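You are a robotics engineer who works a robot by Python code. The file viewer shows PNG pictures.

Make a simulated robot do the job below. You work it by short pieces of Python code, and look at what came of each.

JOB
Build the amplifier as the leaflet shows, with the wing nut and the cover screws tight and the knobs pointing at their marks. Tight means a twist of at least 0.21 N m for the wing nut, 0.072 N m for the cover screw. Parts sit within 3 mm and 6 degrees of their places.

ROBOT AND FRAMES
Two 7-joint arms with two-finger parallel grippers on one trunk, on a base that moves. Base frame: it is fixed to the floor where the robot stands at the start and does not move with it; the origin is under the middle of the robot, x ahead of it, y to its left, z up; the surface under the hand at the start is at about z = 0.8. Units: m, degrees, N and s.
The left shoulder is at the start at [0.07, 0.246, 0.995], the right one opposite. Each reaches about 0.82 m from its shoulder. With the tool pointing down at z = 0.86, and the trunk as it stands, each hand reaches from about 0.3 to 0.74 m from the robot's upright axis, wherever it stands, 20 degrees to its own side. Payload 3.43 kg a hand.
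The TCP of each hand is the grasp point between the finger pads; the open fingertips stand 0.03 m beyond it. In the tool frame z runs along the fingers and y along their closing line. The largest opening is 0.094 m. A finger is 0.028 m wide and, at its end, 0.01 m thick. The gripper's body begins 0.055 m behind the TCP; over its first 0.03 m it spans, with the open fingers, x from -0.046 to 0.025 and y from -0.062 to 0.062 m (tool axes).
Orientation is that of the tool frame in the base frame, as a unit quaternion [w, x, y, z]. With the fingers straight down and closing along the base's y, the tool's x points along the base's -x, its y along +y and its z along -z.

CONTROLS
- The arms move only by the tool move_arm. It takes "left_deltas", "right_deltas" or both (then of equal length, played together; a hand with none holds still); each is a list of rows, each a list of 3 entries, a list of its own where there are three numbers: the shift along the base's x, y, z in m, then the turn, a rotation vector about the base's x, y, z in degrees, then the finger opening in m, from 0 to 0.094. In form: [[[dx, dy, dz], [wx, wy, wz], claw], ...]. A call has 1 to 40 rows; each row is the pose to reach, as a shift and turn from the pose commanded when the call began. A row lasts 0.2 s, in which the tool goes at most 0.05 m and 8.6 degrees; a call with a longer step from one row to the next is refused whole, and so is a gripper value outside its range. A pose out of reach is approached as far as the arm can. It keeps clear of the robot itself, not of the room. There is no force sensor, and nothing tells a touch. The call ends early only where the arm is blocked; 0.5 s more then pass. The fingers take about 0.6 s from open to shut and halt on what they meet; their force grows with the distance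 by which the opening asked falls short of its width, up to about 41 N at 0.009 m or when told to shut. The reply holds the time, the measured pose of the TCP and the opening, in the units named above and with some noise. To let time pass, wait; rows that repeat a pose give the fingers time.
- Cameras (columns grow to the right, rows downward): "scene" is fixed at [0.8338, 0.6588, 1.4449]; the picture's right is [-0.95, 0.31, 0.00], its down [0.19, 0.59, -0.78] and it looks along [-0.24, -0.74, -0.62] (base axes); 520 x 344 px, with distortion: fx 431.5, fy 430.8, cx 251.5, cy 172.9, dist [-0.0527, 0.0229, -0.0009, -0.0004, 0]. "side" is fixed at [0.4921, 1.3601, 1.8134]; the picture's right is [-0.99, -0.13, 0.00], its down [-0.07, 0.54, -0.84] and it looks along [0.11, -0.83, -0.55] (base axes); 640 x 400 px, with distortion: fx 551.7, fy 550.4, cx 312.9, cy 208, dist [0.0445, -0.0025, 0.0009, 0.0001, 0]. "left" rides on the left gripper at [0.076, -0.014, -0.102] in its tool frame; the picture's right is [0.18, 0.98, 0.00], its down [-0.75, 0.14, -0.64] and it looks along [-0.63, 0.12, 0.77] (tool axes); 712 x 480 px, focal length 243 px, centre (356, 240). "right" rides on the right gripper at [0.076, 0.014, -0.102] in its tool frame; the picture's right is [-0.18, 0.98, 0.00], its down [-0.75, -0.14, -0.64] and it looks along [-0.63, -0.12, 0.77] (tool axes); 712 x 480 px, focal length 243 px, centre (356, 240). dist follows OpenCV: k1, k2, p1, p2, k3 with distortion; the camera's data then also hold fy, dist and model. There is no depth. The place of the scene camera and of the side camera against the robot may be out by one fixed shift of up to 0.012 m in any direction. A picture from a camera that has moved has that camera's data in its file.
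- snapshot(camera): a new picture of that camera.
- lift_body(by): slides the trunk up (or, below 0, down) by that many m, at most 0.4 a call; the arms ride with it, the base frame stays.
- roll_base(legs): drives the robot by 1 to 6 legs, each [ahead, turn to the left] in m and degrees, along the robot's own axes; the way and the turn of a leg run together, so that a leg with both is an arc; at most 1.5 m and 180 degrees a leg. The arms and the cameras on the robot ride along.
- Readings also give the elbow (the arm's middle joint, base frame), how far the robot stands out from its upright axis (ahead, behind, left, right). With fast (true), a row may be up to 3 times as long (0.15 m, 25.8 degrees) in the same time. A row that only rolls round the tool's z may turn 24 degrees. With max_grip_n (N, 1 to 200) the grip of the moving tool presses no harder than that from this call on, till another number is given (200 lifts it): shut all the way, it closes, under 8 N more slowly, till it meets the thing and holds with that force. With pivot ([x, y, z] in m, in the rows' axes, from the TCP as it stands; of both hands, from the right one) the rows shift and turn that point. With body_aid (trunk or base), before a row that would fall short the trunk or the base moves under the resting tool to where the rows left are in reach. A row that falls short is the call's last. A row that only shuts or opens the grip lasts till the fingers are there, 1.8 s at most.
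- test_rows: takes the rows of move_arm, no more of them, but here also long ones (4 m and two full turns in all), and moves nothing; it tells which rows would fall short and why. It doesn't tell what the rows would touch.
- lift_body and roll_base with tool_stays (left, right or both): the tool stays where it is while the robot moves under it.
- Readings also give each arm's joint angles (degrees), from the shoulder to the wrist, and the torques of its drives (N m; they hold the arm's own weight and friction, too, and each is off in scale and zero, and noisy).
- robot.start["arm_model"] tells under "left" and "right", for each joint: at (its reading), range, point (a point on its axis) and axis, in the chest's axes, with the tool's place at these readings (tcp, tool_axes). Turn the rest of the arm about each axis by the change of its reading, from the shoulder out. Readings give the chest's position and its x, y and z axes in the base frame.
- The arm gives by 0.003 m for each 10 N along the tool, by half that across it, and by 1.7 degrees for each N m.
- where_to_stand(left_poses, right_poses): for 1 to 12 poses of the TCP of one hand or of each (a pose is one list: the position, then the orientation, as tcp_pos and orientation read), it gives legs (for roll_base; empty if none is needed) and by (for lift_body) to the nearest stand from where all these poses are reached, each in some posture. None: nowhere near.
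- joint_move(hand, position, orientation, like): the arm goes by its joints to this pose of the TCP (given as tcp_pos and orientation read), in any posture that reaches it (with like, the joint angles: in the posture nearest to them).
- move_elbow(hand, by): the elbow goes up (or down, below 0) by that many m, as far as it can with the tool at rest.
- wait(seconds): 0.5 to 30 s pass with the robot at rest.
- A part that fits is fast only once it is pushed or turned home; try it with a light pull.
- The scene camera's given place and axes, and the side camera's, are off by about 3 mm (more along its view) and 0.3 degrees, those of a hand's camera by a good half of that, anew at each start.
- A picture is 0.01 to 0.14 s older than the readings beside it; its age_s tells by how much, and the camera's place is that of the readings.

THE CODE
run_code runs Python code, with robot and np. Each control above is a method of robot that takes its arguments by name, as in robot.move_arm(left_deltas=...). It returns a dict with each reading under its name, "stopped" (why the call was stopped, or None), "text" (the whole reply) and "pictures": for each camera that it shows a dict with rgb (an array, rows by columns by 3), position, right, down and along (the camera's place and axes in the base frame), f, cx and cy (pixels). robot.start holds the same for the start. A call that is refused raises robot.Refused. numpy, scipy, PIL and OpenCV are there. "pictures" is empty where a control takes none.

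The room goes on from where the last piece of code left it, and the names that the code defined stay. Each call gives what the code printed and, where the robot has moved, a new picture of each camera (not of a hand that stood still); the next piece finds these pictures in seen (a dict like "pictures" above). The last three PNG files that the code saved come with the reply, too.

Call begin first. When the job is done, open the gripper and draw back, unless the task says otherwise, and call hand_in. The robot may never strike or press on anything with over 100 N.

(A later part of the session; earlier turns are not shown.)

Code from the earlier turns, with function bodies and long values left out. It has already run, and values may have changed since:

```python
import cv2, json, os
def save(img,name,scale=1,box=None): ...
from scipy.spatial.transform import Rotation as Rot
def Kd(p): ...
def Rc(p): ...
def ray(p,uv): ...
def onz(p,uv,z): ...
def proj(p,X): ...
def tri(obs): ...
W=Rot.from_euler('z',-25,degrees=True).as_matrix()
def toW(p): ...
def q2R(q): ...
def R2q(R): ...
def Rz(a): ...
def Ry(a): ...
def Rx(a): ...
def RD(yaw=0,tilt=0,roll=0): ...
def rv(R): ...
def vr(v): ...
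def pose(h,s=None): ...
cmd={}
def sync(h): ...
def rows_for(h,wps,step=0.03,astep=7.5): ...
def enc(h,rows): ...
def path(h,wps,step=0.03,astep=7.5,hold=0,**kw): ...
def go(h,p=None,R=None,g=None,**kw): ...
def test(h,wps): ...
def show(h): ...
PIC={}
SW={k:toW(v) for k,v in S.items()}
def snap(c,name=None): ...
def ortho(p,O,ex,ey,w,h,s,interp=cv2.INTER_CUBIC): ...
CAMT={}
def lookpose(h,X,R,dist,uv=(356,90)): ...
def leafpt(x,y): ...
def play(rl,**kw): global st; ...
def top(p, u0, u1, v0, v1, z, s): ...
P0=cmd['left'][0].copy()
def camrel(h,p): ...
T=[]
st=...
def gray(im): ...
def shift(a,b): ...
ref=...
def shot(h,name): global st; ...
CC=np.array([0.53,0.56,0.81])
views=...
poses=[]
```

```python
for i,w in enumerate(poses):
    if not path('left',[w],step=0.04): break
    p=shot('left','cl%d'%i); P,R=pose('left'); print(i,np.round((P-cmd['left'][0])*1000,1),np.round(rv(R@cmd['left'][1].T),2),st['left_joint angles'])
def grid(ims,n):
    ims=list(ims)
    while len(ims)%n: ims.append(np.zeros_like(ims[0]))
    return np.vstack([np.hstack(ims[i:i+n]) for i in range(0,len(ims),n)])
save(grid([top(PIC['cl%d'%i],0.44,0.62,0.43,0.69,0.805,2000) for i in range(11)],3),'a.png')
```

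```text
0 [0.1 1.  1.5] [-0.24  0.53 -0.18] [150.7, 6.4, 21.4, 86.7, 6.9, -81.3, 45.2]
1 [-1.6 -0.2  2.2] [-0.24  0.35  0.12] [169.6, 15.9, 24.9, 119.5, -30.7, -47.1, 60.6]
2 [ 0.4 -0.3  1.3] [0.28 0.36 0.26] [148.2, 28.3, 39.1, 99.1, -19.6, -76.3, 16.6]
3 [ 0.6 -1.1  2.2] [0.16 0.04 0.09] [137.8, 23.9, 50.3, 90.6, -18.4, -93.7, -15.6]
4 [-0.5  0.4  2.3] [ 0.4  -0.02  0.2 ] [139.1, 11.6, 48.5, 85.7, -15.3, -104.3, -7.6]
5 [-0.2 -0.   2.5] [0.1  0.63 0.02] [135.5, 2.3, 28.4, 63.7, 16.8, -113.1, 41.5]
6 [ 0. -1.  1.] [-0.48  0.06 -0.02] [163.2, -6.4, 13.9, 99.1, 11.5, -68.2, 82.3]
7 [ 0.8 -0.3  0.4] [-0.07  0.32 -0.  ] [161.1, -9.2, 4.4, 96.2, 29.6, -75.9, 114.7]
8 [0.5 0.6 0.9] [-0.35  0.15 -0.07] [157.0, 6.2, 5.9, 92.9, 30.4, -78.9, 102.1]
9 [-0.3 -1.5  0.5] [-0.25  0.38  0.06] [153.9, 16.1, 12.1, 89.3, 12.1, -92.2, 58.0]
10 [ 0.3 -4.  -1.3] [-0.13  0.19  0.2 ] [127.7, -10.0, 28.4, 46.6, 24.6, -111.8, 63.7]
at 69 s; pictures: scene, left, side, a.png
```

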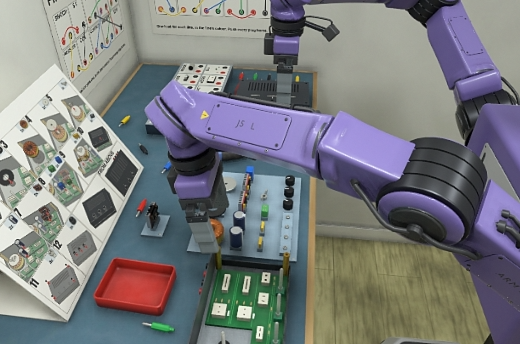

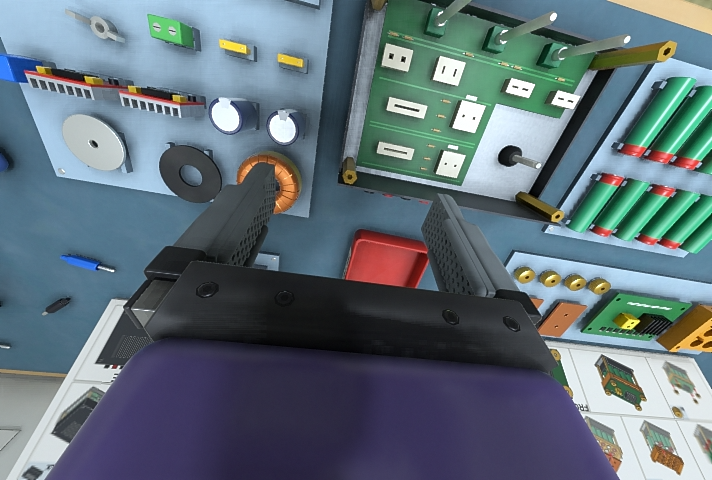

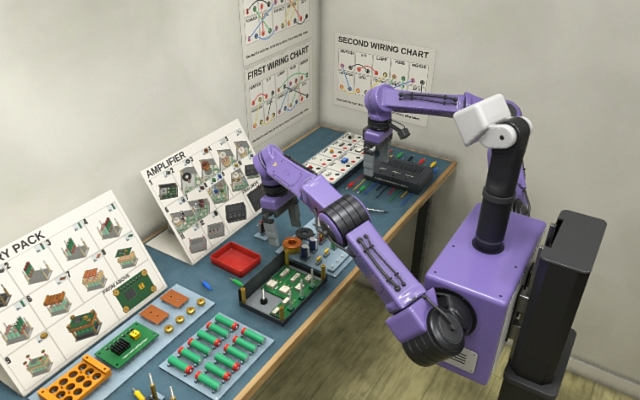

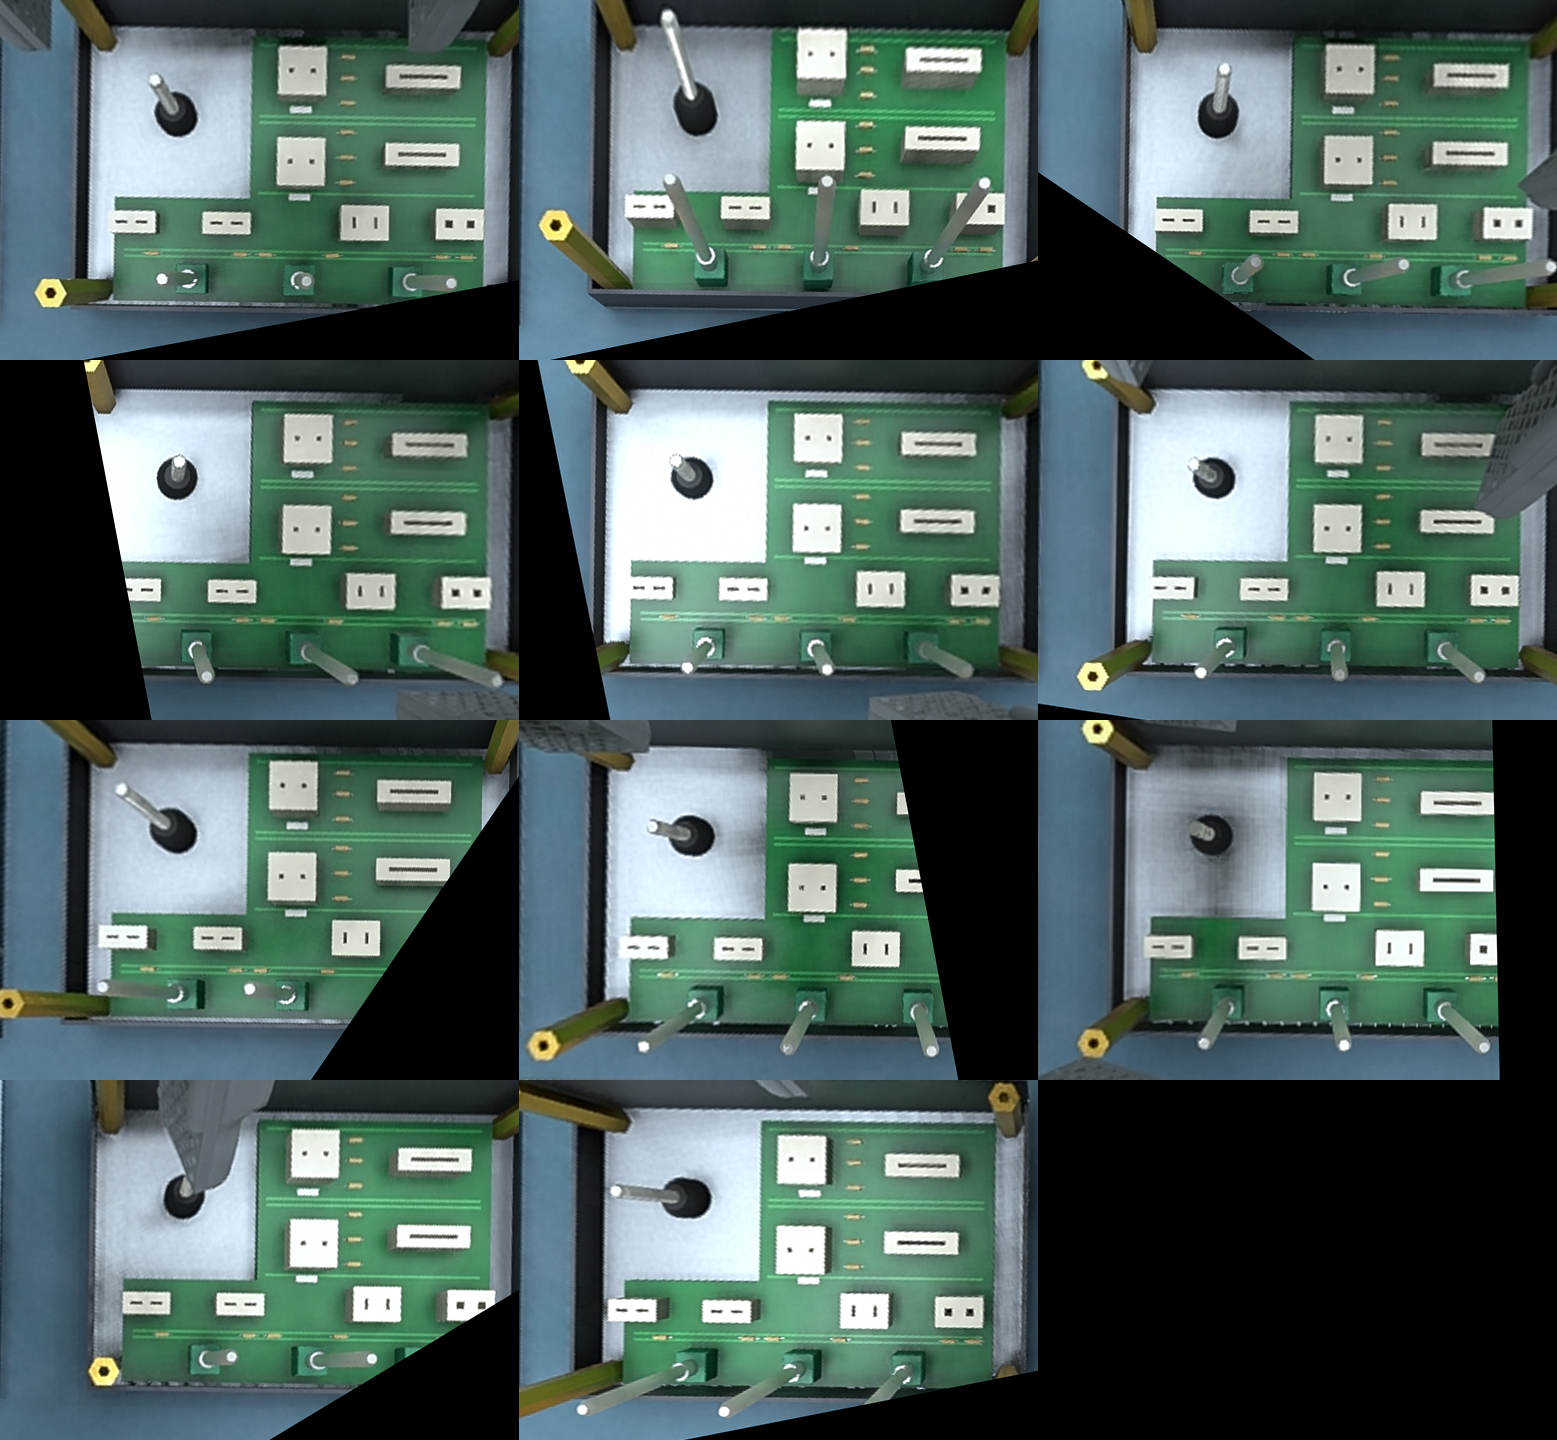

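```python
MC=np.array([0.56,0.29,0.81])
def viewposes(h,X,views,zmin=0.945):
    out=[]
    for yaw,tilt,uv in views:
        R=RD(yaw,tilt)
        for d in np.arange(0.16,0.45,0.005):
            P=lookpose(h,X,R,d,uv)
            if P[2]>zmin: break
        out.append((P,R,None))
    return out
go('right',[0.42,-0.03,1.05],RD(0,0),step=0.04)
poses=viewposes('left',MC,[(-10,0,(356,120)),(-10,25,(356,110)),(-50,10,(356,110)),(-90,0,(356,120)),(-30,-10,(356,130)),(40,5,(356,110))],0.94)
R=RD(-20,35); poses.append((lookpose('left',[0.73,0.33,0.83],R,0.2,(356,110)),R,None))
for w in poses: print(w[0])
print(test('left',poses))
```

```text
[0.5795 0.2902 0.9444]
[0.5311 0.3004 0.9407]
[0.5669 0.2898 0.9441]
[0.5636 0.2709 0.9444]
[0.59   0.2748 0.9433]
[0.5691 0.3044 0.9432]
[0.7102 0.3443 0.926 ]
left hand would fall short: row 1, 4, 5, 6, 7, 8 (row 1: the arm would meet the robot's body; short by 0.019 m and 2.0 degrees; another posture of the arm reaches the last pose; with body_aid the robot looks for a place from which the rows are in reach)
at 70 s; pictures: scene, right, side
```

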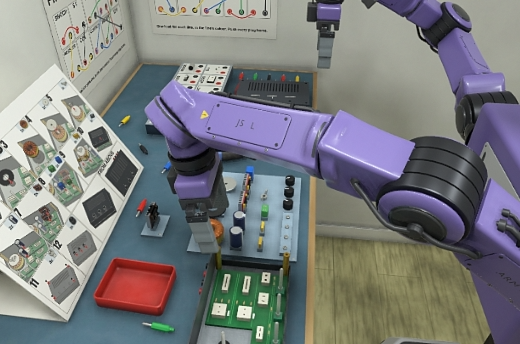

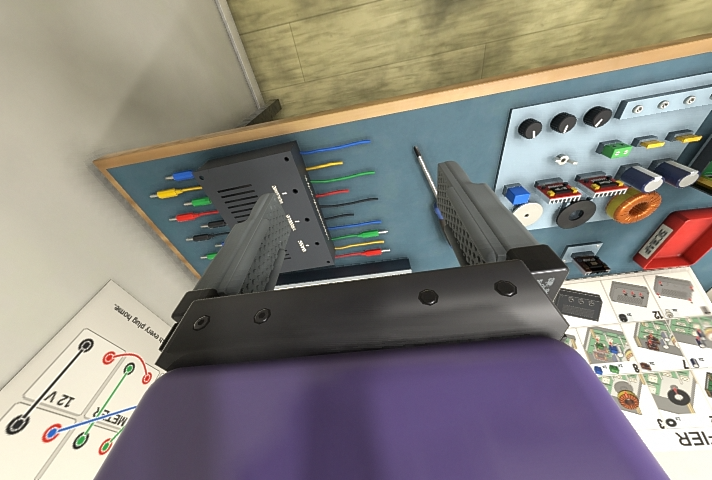

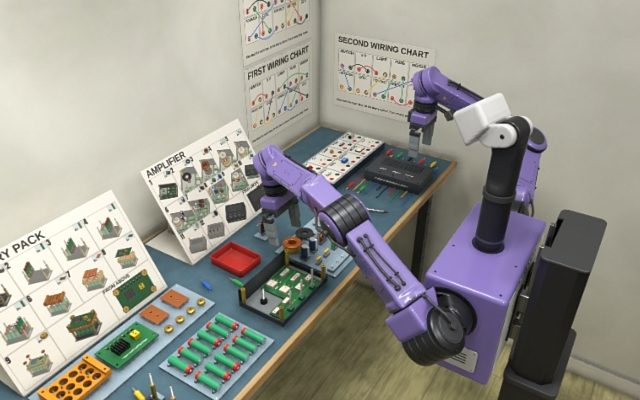

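```python
go('left',[0.45,0.78,1.05],RD(0,0),step=0.04)
poses=viewposes('right',MC,[(10,0,(356,120)),(10,25,(356,110)),(50,10,(356,110)),(90,0,(356,120)),(30,-10,(356,130)),(-40,5,(356,110)),(-85,0,(356,120))],0.94)
R=RD(10,35); poses.append((lookpose('right',[0.73,0.33,0.83],R,0.2,(356,110)),R,None))
poses.insert(-1,([0.6,0.3,0.97],RD(0,0),None))
print(test('right',[([0.52,0.2,1.0],RD(10,0),None)]+poses))
```

```text
every row is in reach
at 73 s; pictures: scene, left, side
```

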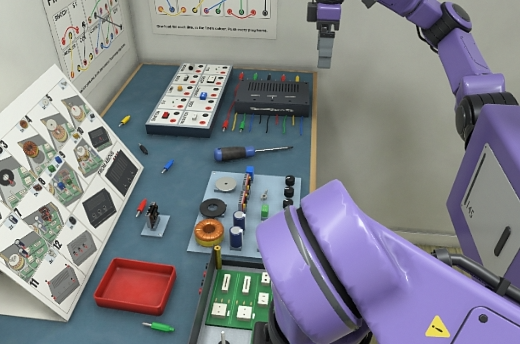

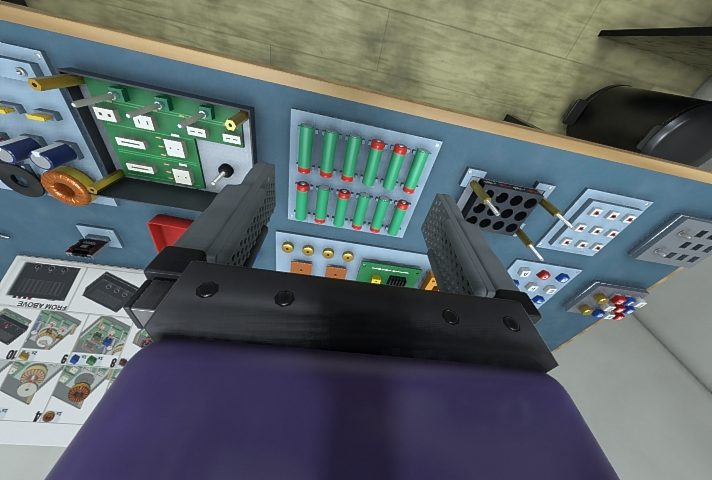

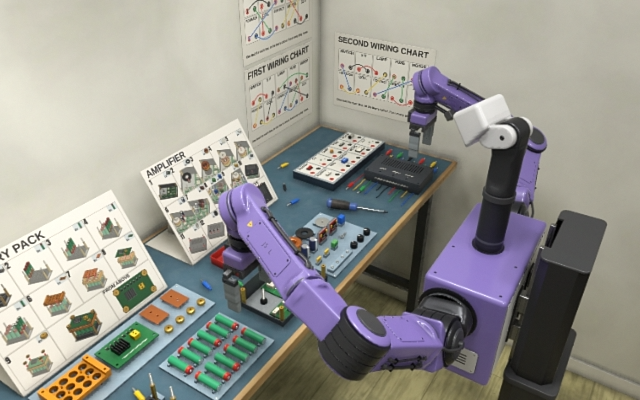

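```python
go('right',[0.52,0.2,1.0],RD(10,0),step=0.04)
for i,w in enumerate(poses):
    if not path('right',[w],step=0.04): break
    p=shot('right','mr%d'%i); P,R=pose('right'); print(i,np.round((P-cmd['right'][0])*1000,1),np.round(rv(R@cmd['right'][1].T),2),st['right_joint angles'])
def zoom(p,X,w=0.1,n=600,up=(0,0,1),ar=1.0):
    # virtual camera aimed at X; w = width in m at X
    X=np.array(X,float); d=X-p['position']; d/=np.linalg.norm(d)
    ex=np.cross(d,up); ex/=np.linalg.norm(ex); ey=np.cross(d,ex)
    return ortho(p,X-ex*w/2-ey*w*ar/2,ex,ey,w*1.000001,w*ar*1.000001,n/w)
save(zoom(PIC['mr1'],[0.56,0.29,0.81],0.3,1500,ar=0.65),'a.png')
save(zoom(PIC['mr8'],[0.73,0.33,0.82],0.12,800),'b.png')
save(top(PIC['mr0'],0.44,0.70,0.14,0.45,0.80,4500),'c.png')
```

```text
0 [-0.8  2.2 -3. ] [-0.07 -0.14 -0.06] [123.2, 25.6, 64.4, 79.8, -26.3, -104.7, 69.8]
1 [ 0.2 -0.4 -3. ] [ 0.03 -0.04  0.06] [130.5, 45.0, 65.5, 115.1, -59.9, -82.7, 81.3]
2 [-1.1 -1.8 -1.6] [0.01 0.01 0.06] [119.3, 36.5, 73.1, 91.6, -37.9, -96.9, 31.4]
3 [-1.6 -0.9 -2.5] [-0.19  0.12  0.25] [114.5, 28.2, 78.5, 83.0, -31.1, -114.1, 0.8]
4 [-0.7 -1.7 -1.2] [-0.02  0.24  0.05] [122.2, 13.6, 58.8, 63.5, -10.4, -118.6, 50.1]
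5 [ 0.8 -2.1 -1.6] [ 0.27 -0.06  0.02] [140.5, 19.0, 41.6, 86.5, -18.6, -87.6, 106.2]
6 [-0.4 -1.1 -0.4] [ 0.06  0.1  -0.11] [145.6, 14.8, 32.2, 87.3, -6.2, -84.1, 141.6]
7 [-1.5 -0.5 -1.1] [-0.27  0.17  0.18] [128.9, 17.2, 55.3, 69.3, -15.3, -105.0, 72.2]
8 [-3.  -2.1 -0.9] [ 0.11  0.18 -0.01] [123.2, 20.0, 54.3, 76.5, -61.8, -58.4, 59.3]
at 96 s; pictures: scene, right, side, a.png, b.png, c.png
```

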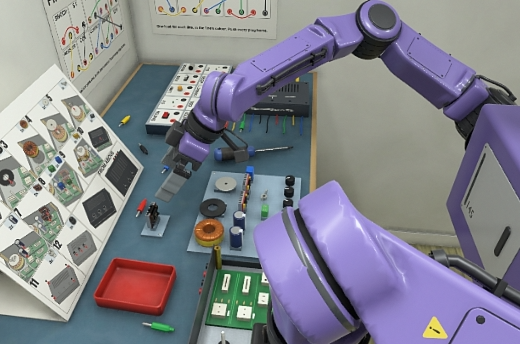

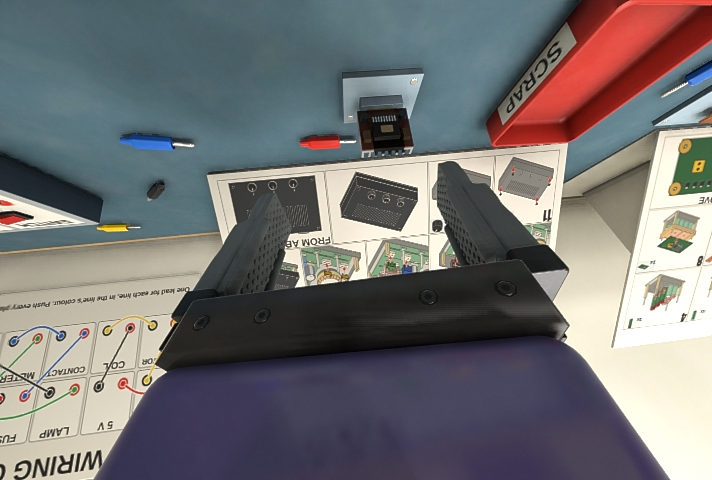

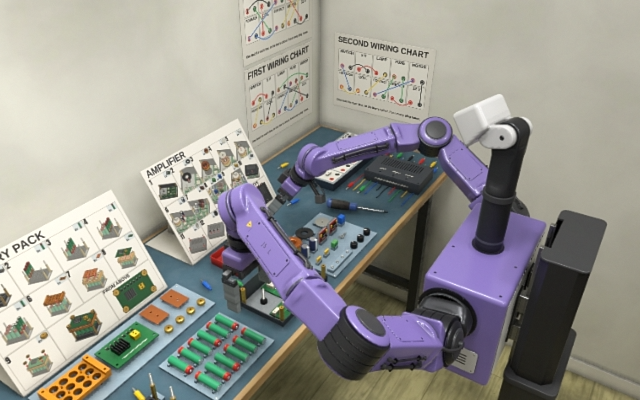

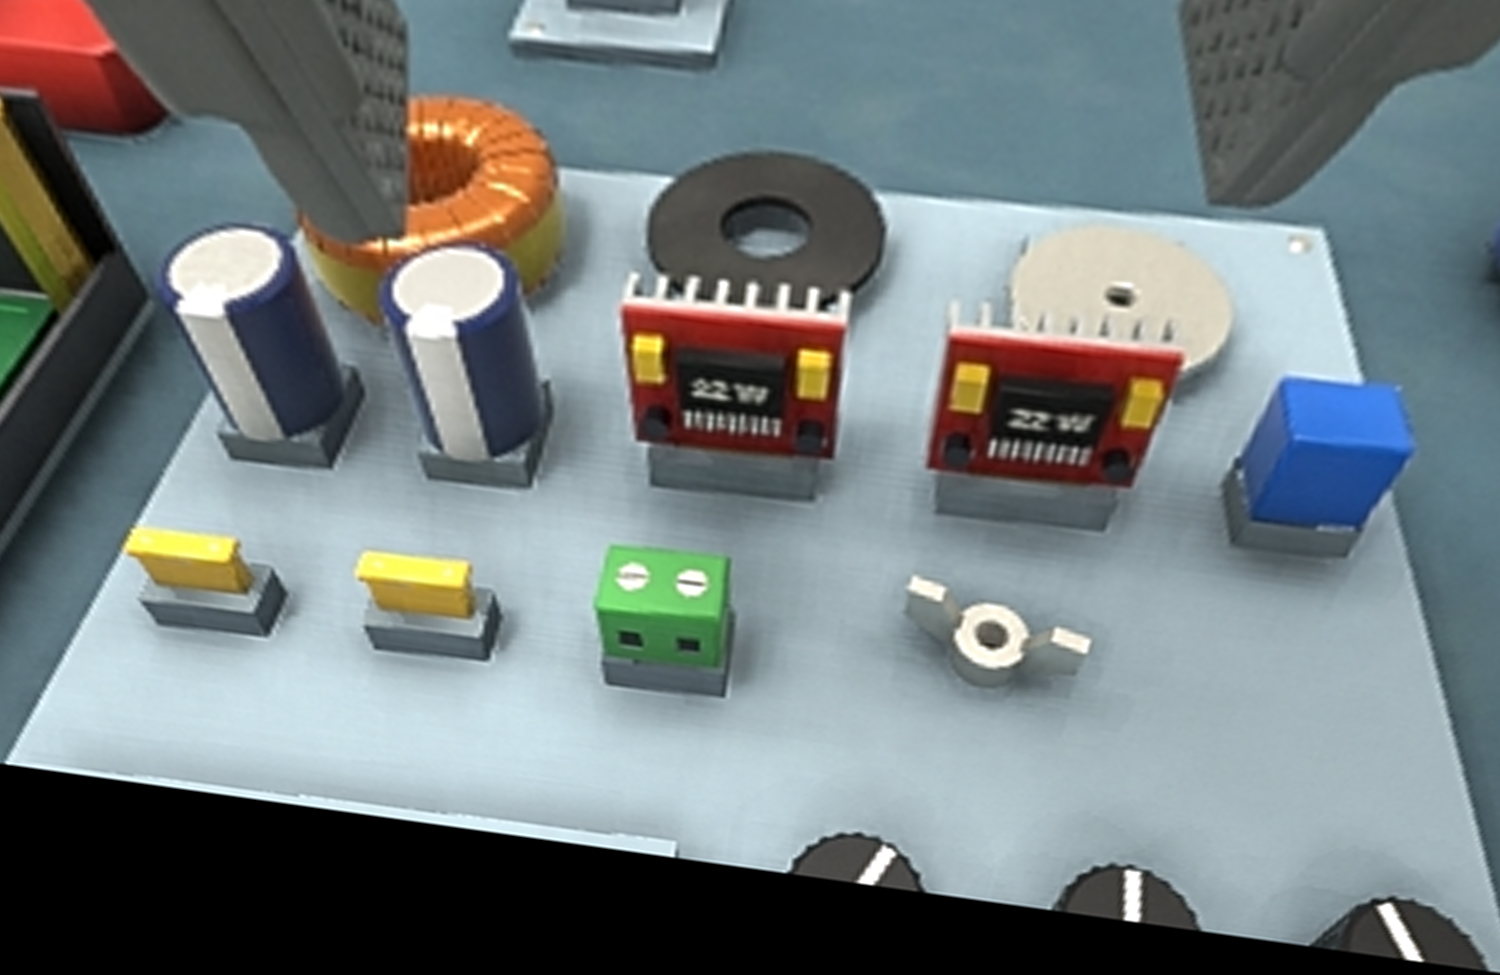

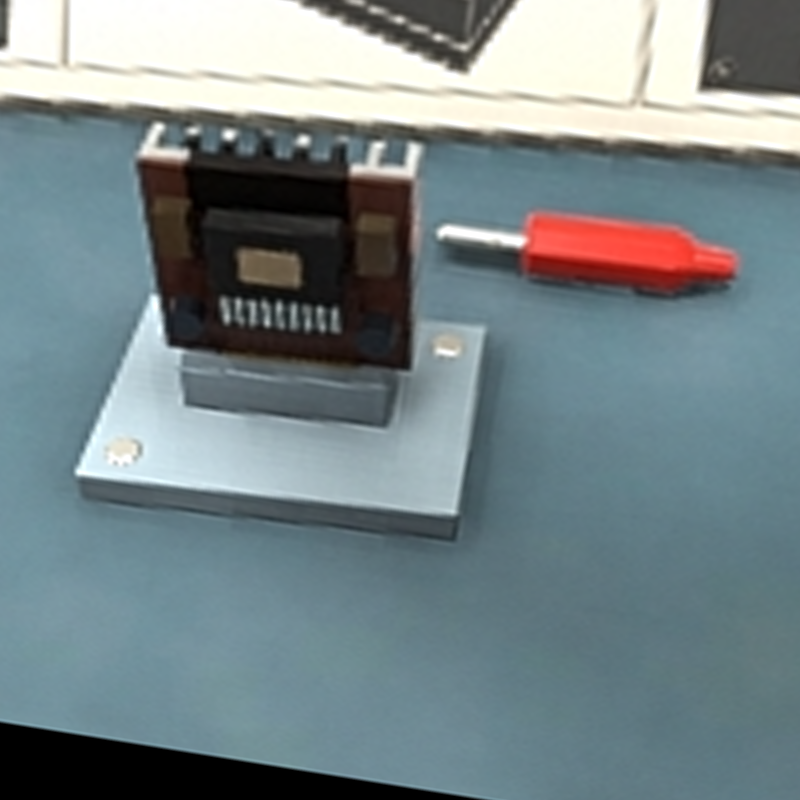

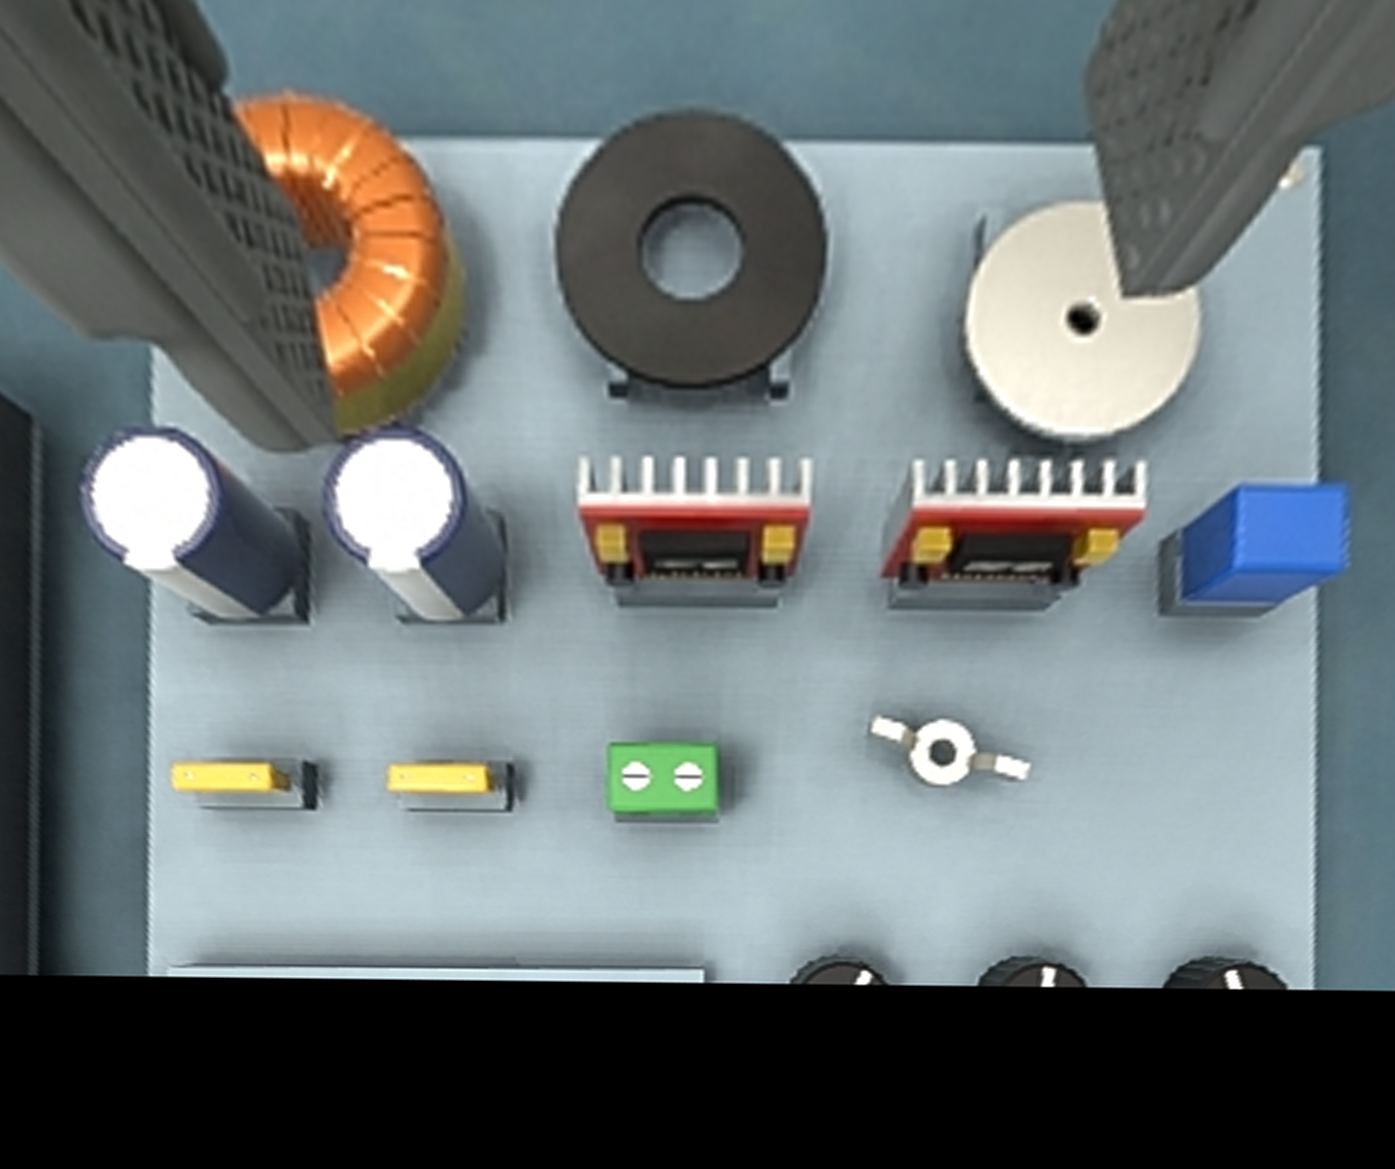

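```python
for uv in [(646,120),(548,190),(530,225),(712,85)]: print(uv,onz(SW['left'],uv,0.0),onz(SW['left'],uv,0.7))
def bp(P,R): return (W@np.array(P)).tolist()+R2q(W@R)
print(robot.where_to_stand(right_poses=[bp([0.56,0.64,0.85],RD(0)),bp([0.47,0.65,0.95],RD(0)),bp([0.6,0.2,0.83],RD(0)),bp([0.47,0.17,0.83],RD(0)),bp([0.59,0.65,1.05],RD(0))])['text'])
path('right',[([0.6,0.27,1.0],RD(0,10),None),([0.46,0.2,1.02],RD(0,0),None)],step=0.04)
go('left',[0.42,0.70,1.03],RD(0,0),step=0.04)
show('left');show('right');print(st['stands out'])
```

```text
(646, 120) [-0.222   1.6353  0.    ] [0.0893 0.909  0.7   ]
(548, 190) [0.2076 1.6261 0.    ] [0.2598 0.9054 0.7   ]
(530, 225) [0.3893 1.7694 0.    ] [0.332  0.9623 0.7   ]
(712, 85) [-0.4263  1.695   0.    ] [0.0082 0.9327 0.7   ]
legs: [[0.0, 45.0], [0.2121, 0.0], [0.0, -45.0]]
by: 0.1
left t 99.1 p [0.4206 0.6981 1.0317] err mm [ 0.6 -1.9  1.7] rot err [-0.02  0.11  0.18] gap 0.0941 q [159.5, 60.9, 49.6, 111.9, -9.3, -126.9, 88.1] tau [6.23, -5.45, 6.81, -3.58, 0.13, 0.16, 0.11]
right t 99.1 p [0.4604 0.1998 1.0187] err mm [ 0.4 -0.2 -1.3] rot err [0.09 0.14 0.04] gap 0.0939 q [154.8, 44.4, 48.0, 105.8, -12.2, -109.8, 80.0] tau [9.38, -2.98, 7.1, -5.18, -0.08, 0.03, -0.05]
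[0.49, 0.272, 0.566, 0.513]
at 99 s; pictures: scene, right, left, side
```

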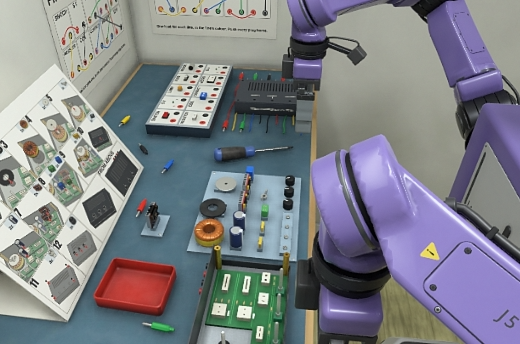

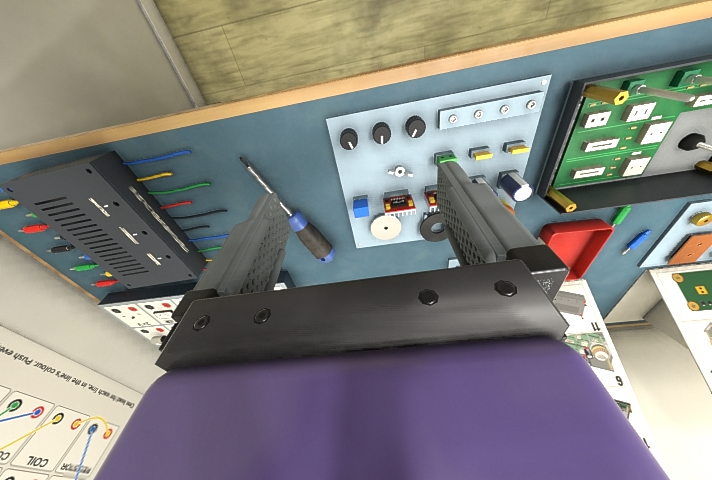

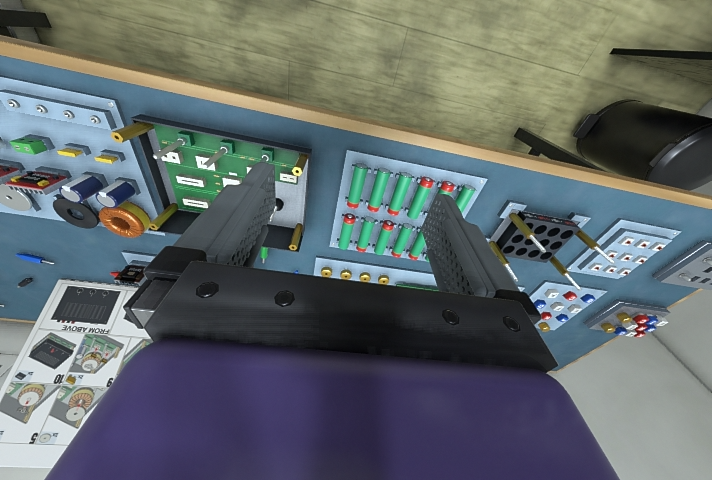

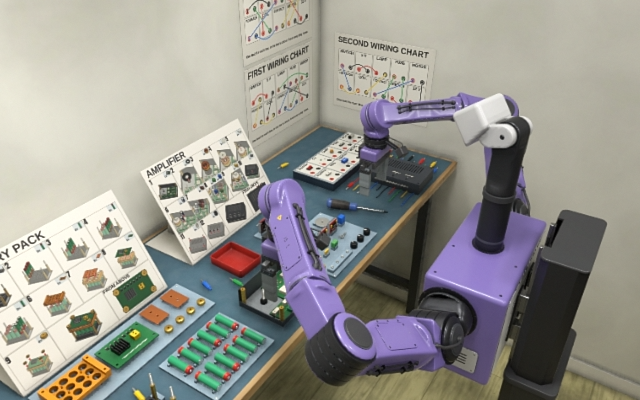

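```python
st=robot.lift_body(by=0.1); print(st['stopped'])
st=robot.roll_base(legs=[[0,79],[0.231,0],[0,-79]]); print(st['text'])
sync('left');sync('right'); show('left');show('right')
print(W.T@np.array(st['chest position']))
```

```text
None
t: 109.7
left_tcp_pos: [0.8022, 0.6535, 1.1334]
left_orientation: [-0.003, 0.207, 0.978, -0.001]
left_finger_gap: 0.0941
left_joint angles: [159.4, 60.8, 49.9, 111.5, -8.6, -127.4, 88.4]
left_joint torques: [6.57, -6.32, 7.29, -3.65, 0.01, 0.18, 0.0]
left_elbow: [0.6543, 0.9396, 1.237]
right_tcp_pos: [0.6353, 0.1817, 1.1203]
right_orientation: [0.0, 0.208, 0.978, 0.0]
right_finger_gap: 0.0939
right_joint angles: [154.7, 44.3, 48.3, 105.4, -11.8, -110.4, 80.3]
right_joint torques: [9.35, -3.67, 6.96, -5.46, -0.05, 0.0, -0.02]
right_elbow: [0.316, 0.0826, 1.2901]
trunk travel left (down, up): [-0.674, 0.166]
robot x, y, heading: [0.3248, 0.5528, -23.8]
stands out: [0.49, 0.272, 0.566, 0.512]
chest position: [0.3238, 0.5536, 1.0942]
chest axes: [[0.9143, -0.405, -0.0001], [0.405, 0.9143, -0.0005], [0.0003, 0.0005, 1.0]]
left t 109.7 p [0.4509 0.9313 1.1334] err mm [0. 0. 0.] rot err [0. 0. 0.] gap 0.0941 q [159.4, 60.8, 49.9, 111.5, -8.6, -127.4, 88.4] tau [6.57, -6.32, 7.29, -3.65, 0.01, 0.18, 0.0]
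right t 109.7 p [0.499  0.4332 1.1203] err mm [0. 0. 0.] rot err [0. 0. 0.] gap 0.0939 q [154.7, 44.3, 48.3, 105.4, -11.8, -110.4, 80.3] tau [9.35, -3.67, 6.96, -5.46, -0.05, 0.0, -0.02]
[0.0595 0.6386 1.0942]
at 110 s; pictures: scene, right, left, side
```

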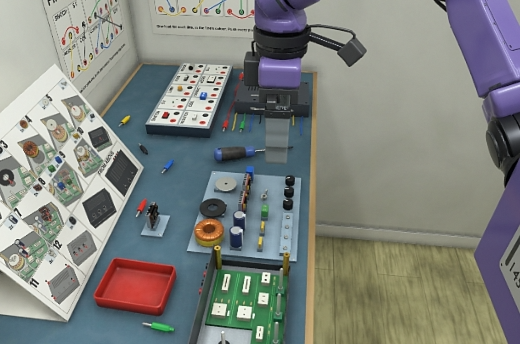

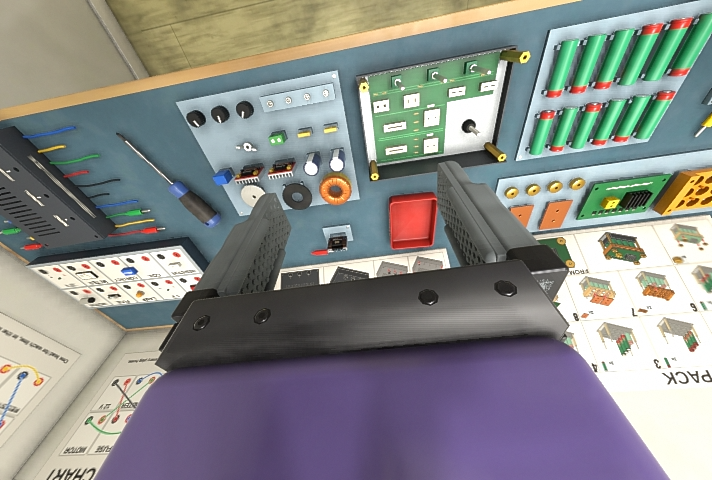

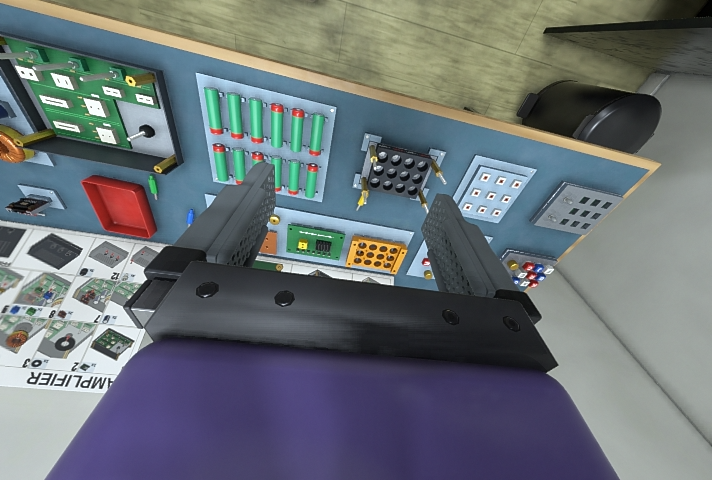

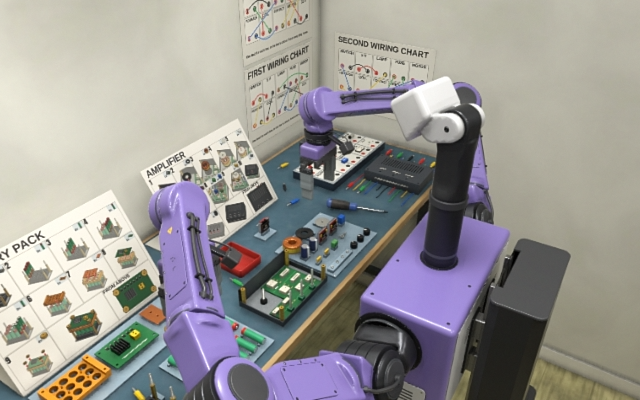

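```python
poses=viewposes('right',CC,[(10,0,(356,120)),(10,25,(356,110)),(50,10,(356,110)),(90,0,(356,120)),(95,-12,(356,130)),(20,-12,(356,130)),(-40,5,(356,110)),(-85,0,(356,120))],0.95)
poses+=viewposes('right',[0.53,0.42,0.81],[(10,0,(356,120))],0.98)+viewposes('right',[0.52,0.30,0.81],[(10,0,(356,120)),(0,20,(356,120)),(-30,-10,(356,120))],0.95)
print(test('right',poses))
for i,w in enumerate(poses):
    if not path('right',[w],step=0.04): break
    p=shot('right','cr%d'%i); P,R=pose('right'); print(i,np.round((P-cmd['right'][0])*1000,1),np.round(rv(R@cmd['right'][1].T),2),st['right_joint angles'])
```

```text
every row is in reach
0 [ 3.1  1.  -0.4] [-0.18  0.18  0.3 ] [126.9, 24.6, 54.1, 99.4, -34.4, -82.4, 72.7]
1 [ 1.2 -1.2  1.2] [-0.    0.07  0.05] [142.3, 33.4, 47.6, 131.3, -72.1, -61.0, 97.1]
2 [ 0.8  2.9 -2. ] [-0.31  0.2   0.28] [126.2, 34.5, 57.7, 110.3, -46.9, -73.9, 35.8]
3 [ 0.7 -1.1 -0. ] [-0.    0.    0.25] [119.0, 27.6, 64.7, 101.7, -40.2, -89.6, 2.7]
4 [ 1.8 -1.5 -1.1] [-0.25 -0.09  0.36] [121.2, 16.2, 63.0, 96.2, -35.4, -99.6, 5.7]
5 [-0.5  0.7  0. ] [-0.06  0.3   0.04] [126.9, 11.3, 46.4, 82.6, -11.8, -93.4, 54.7]
6 [ 1.2 -2.6 -0.8] [ 0.27 -0.06  0.11] [147.6, 8.0, 31.5, 105.7, -18.2, -60.8, 103.4]
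7 [ 0.9 -0.6 -1.7] [ 0.2  -0.11  0.21] [151.6, 1.3, 23.9, 106.0, -0.8, -57.3, 132.7]
8 [-0.   0.1 -0.3] [-0.14  0.07  0.18] [148.1, 38.0, 31.8, 108.5, -28.4, -80.4, 53.4]
9 [ 0.6  1.3 -0.8] [-0.14  0.07  0.18] [152.0, 54.2, 20.8, 108.0, -38.5, -83.6, 43.4]
10 [ 0.8  0.8 -0. ] [0.02 0.19 0.03] [166.7, 99.6, 24.2, 133.2, -68.0, -108.1, 74.4]
11 [ 1.1  0.3 -2.2] [0.11 0.06 0.27] [140.3, 55.1, 29.4, 93.7, -26.6, -96.5, 78.6]
at 137 s; pictures: scene, right, side
```

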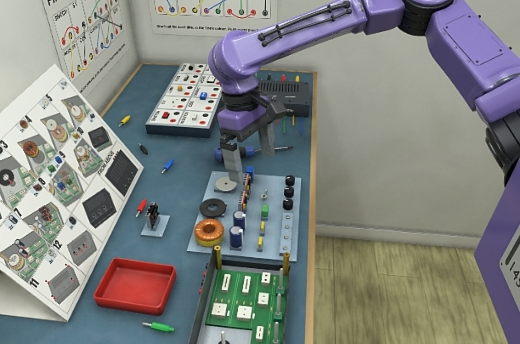

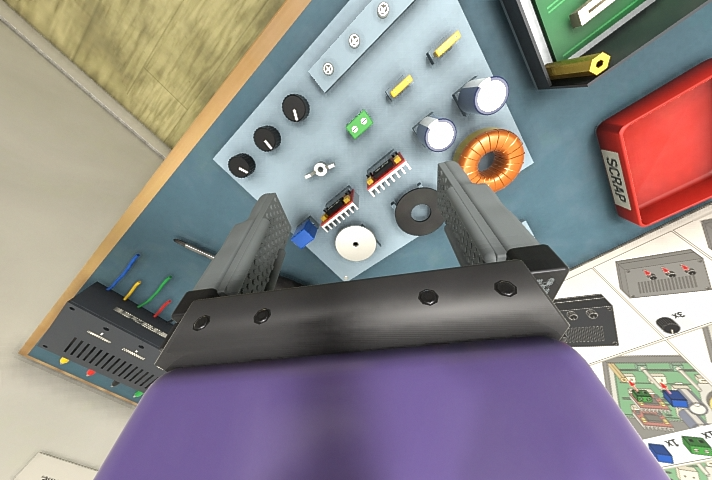

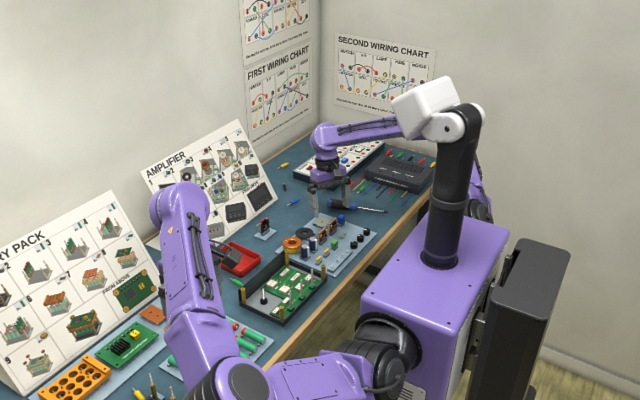

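```python
def topg(p,u0,u1,v0,v1,z,s,gridmm=20):
    im=top(p,u0,u1,v0,v1,z,s).copy()
    g=gridmm/1000
    for u in np.arange(np.ceil(u0/g)*g,u1,g):
        y=int(round((u1-u)*s)); cv2.line(im,(0,y),(12,y),(255,0,255),1); cv2.putText(im,'%d'%round(u*1000),(14,y+4),0,0.45,(255,0,255),1)
    for v in np.arange(np.ceil(v0/g)*g,v1,g):
        x=int(round((v1-v)*s)); cv2.line(im,(x,0),(x,12),(255,0,255),1); cv2.putText(im,'%d'%round(v*1000),(x-14,26),0,0.45,(255,0,255),1)
    return im
save(topg(PIC['cr5'],0.42,0.64,0.41,0.71,0.815,5000),'a.png')
save(topg(PIC['cr9'],0.44,0.68,0.14,0.44,0.815,5000),'b.png')
for h in('left','right'):
    ps=[p for k,p in PIC.items() if k.startswith('c'+h[0]) or (h=='right' and k.startswith('mr'))]
    ts=np.array([p['R'].T@(p['position']-p['tcp']) for p in ps]); Rs=Rot.from_matrix([p['R'].T@Rc(p) for p in ps])
    print(h,ts.mean(0),ts.std(0),(Rs*Rs.mean().inv()).as_rotvec(degrees=True).std(0),Rs.mean().as_matrix())
```

```text
left [ 0.0762 -0.0143 -0.1025] [0.0007 0.0009 0.0009] [0.0841 0.0527 0.0367] [[ 0.1841 -0.7535 -0.6311]
 [ 0.9829  0.1413  0.1179]
 [ 0.0003 -0.642   0.7667]]
right [ 0.0758  0.0136 -0.1033] [0.0009 0.001  0.001 ] [0.0932 0.0546 0.0865] [[-0.1842 -0.7532 -0.6315]
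 [ 0.9829 -0.1411 -0.1185]
 [ 0.0001 -0.6425  0.7663]]
at 137 s; pictures: a.png, b.png
```

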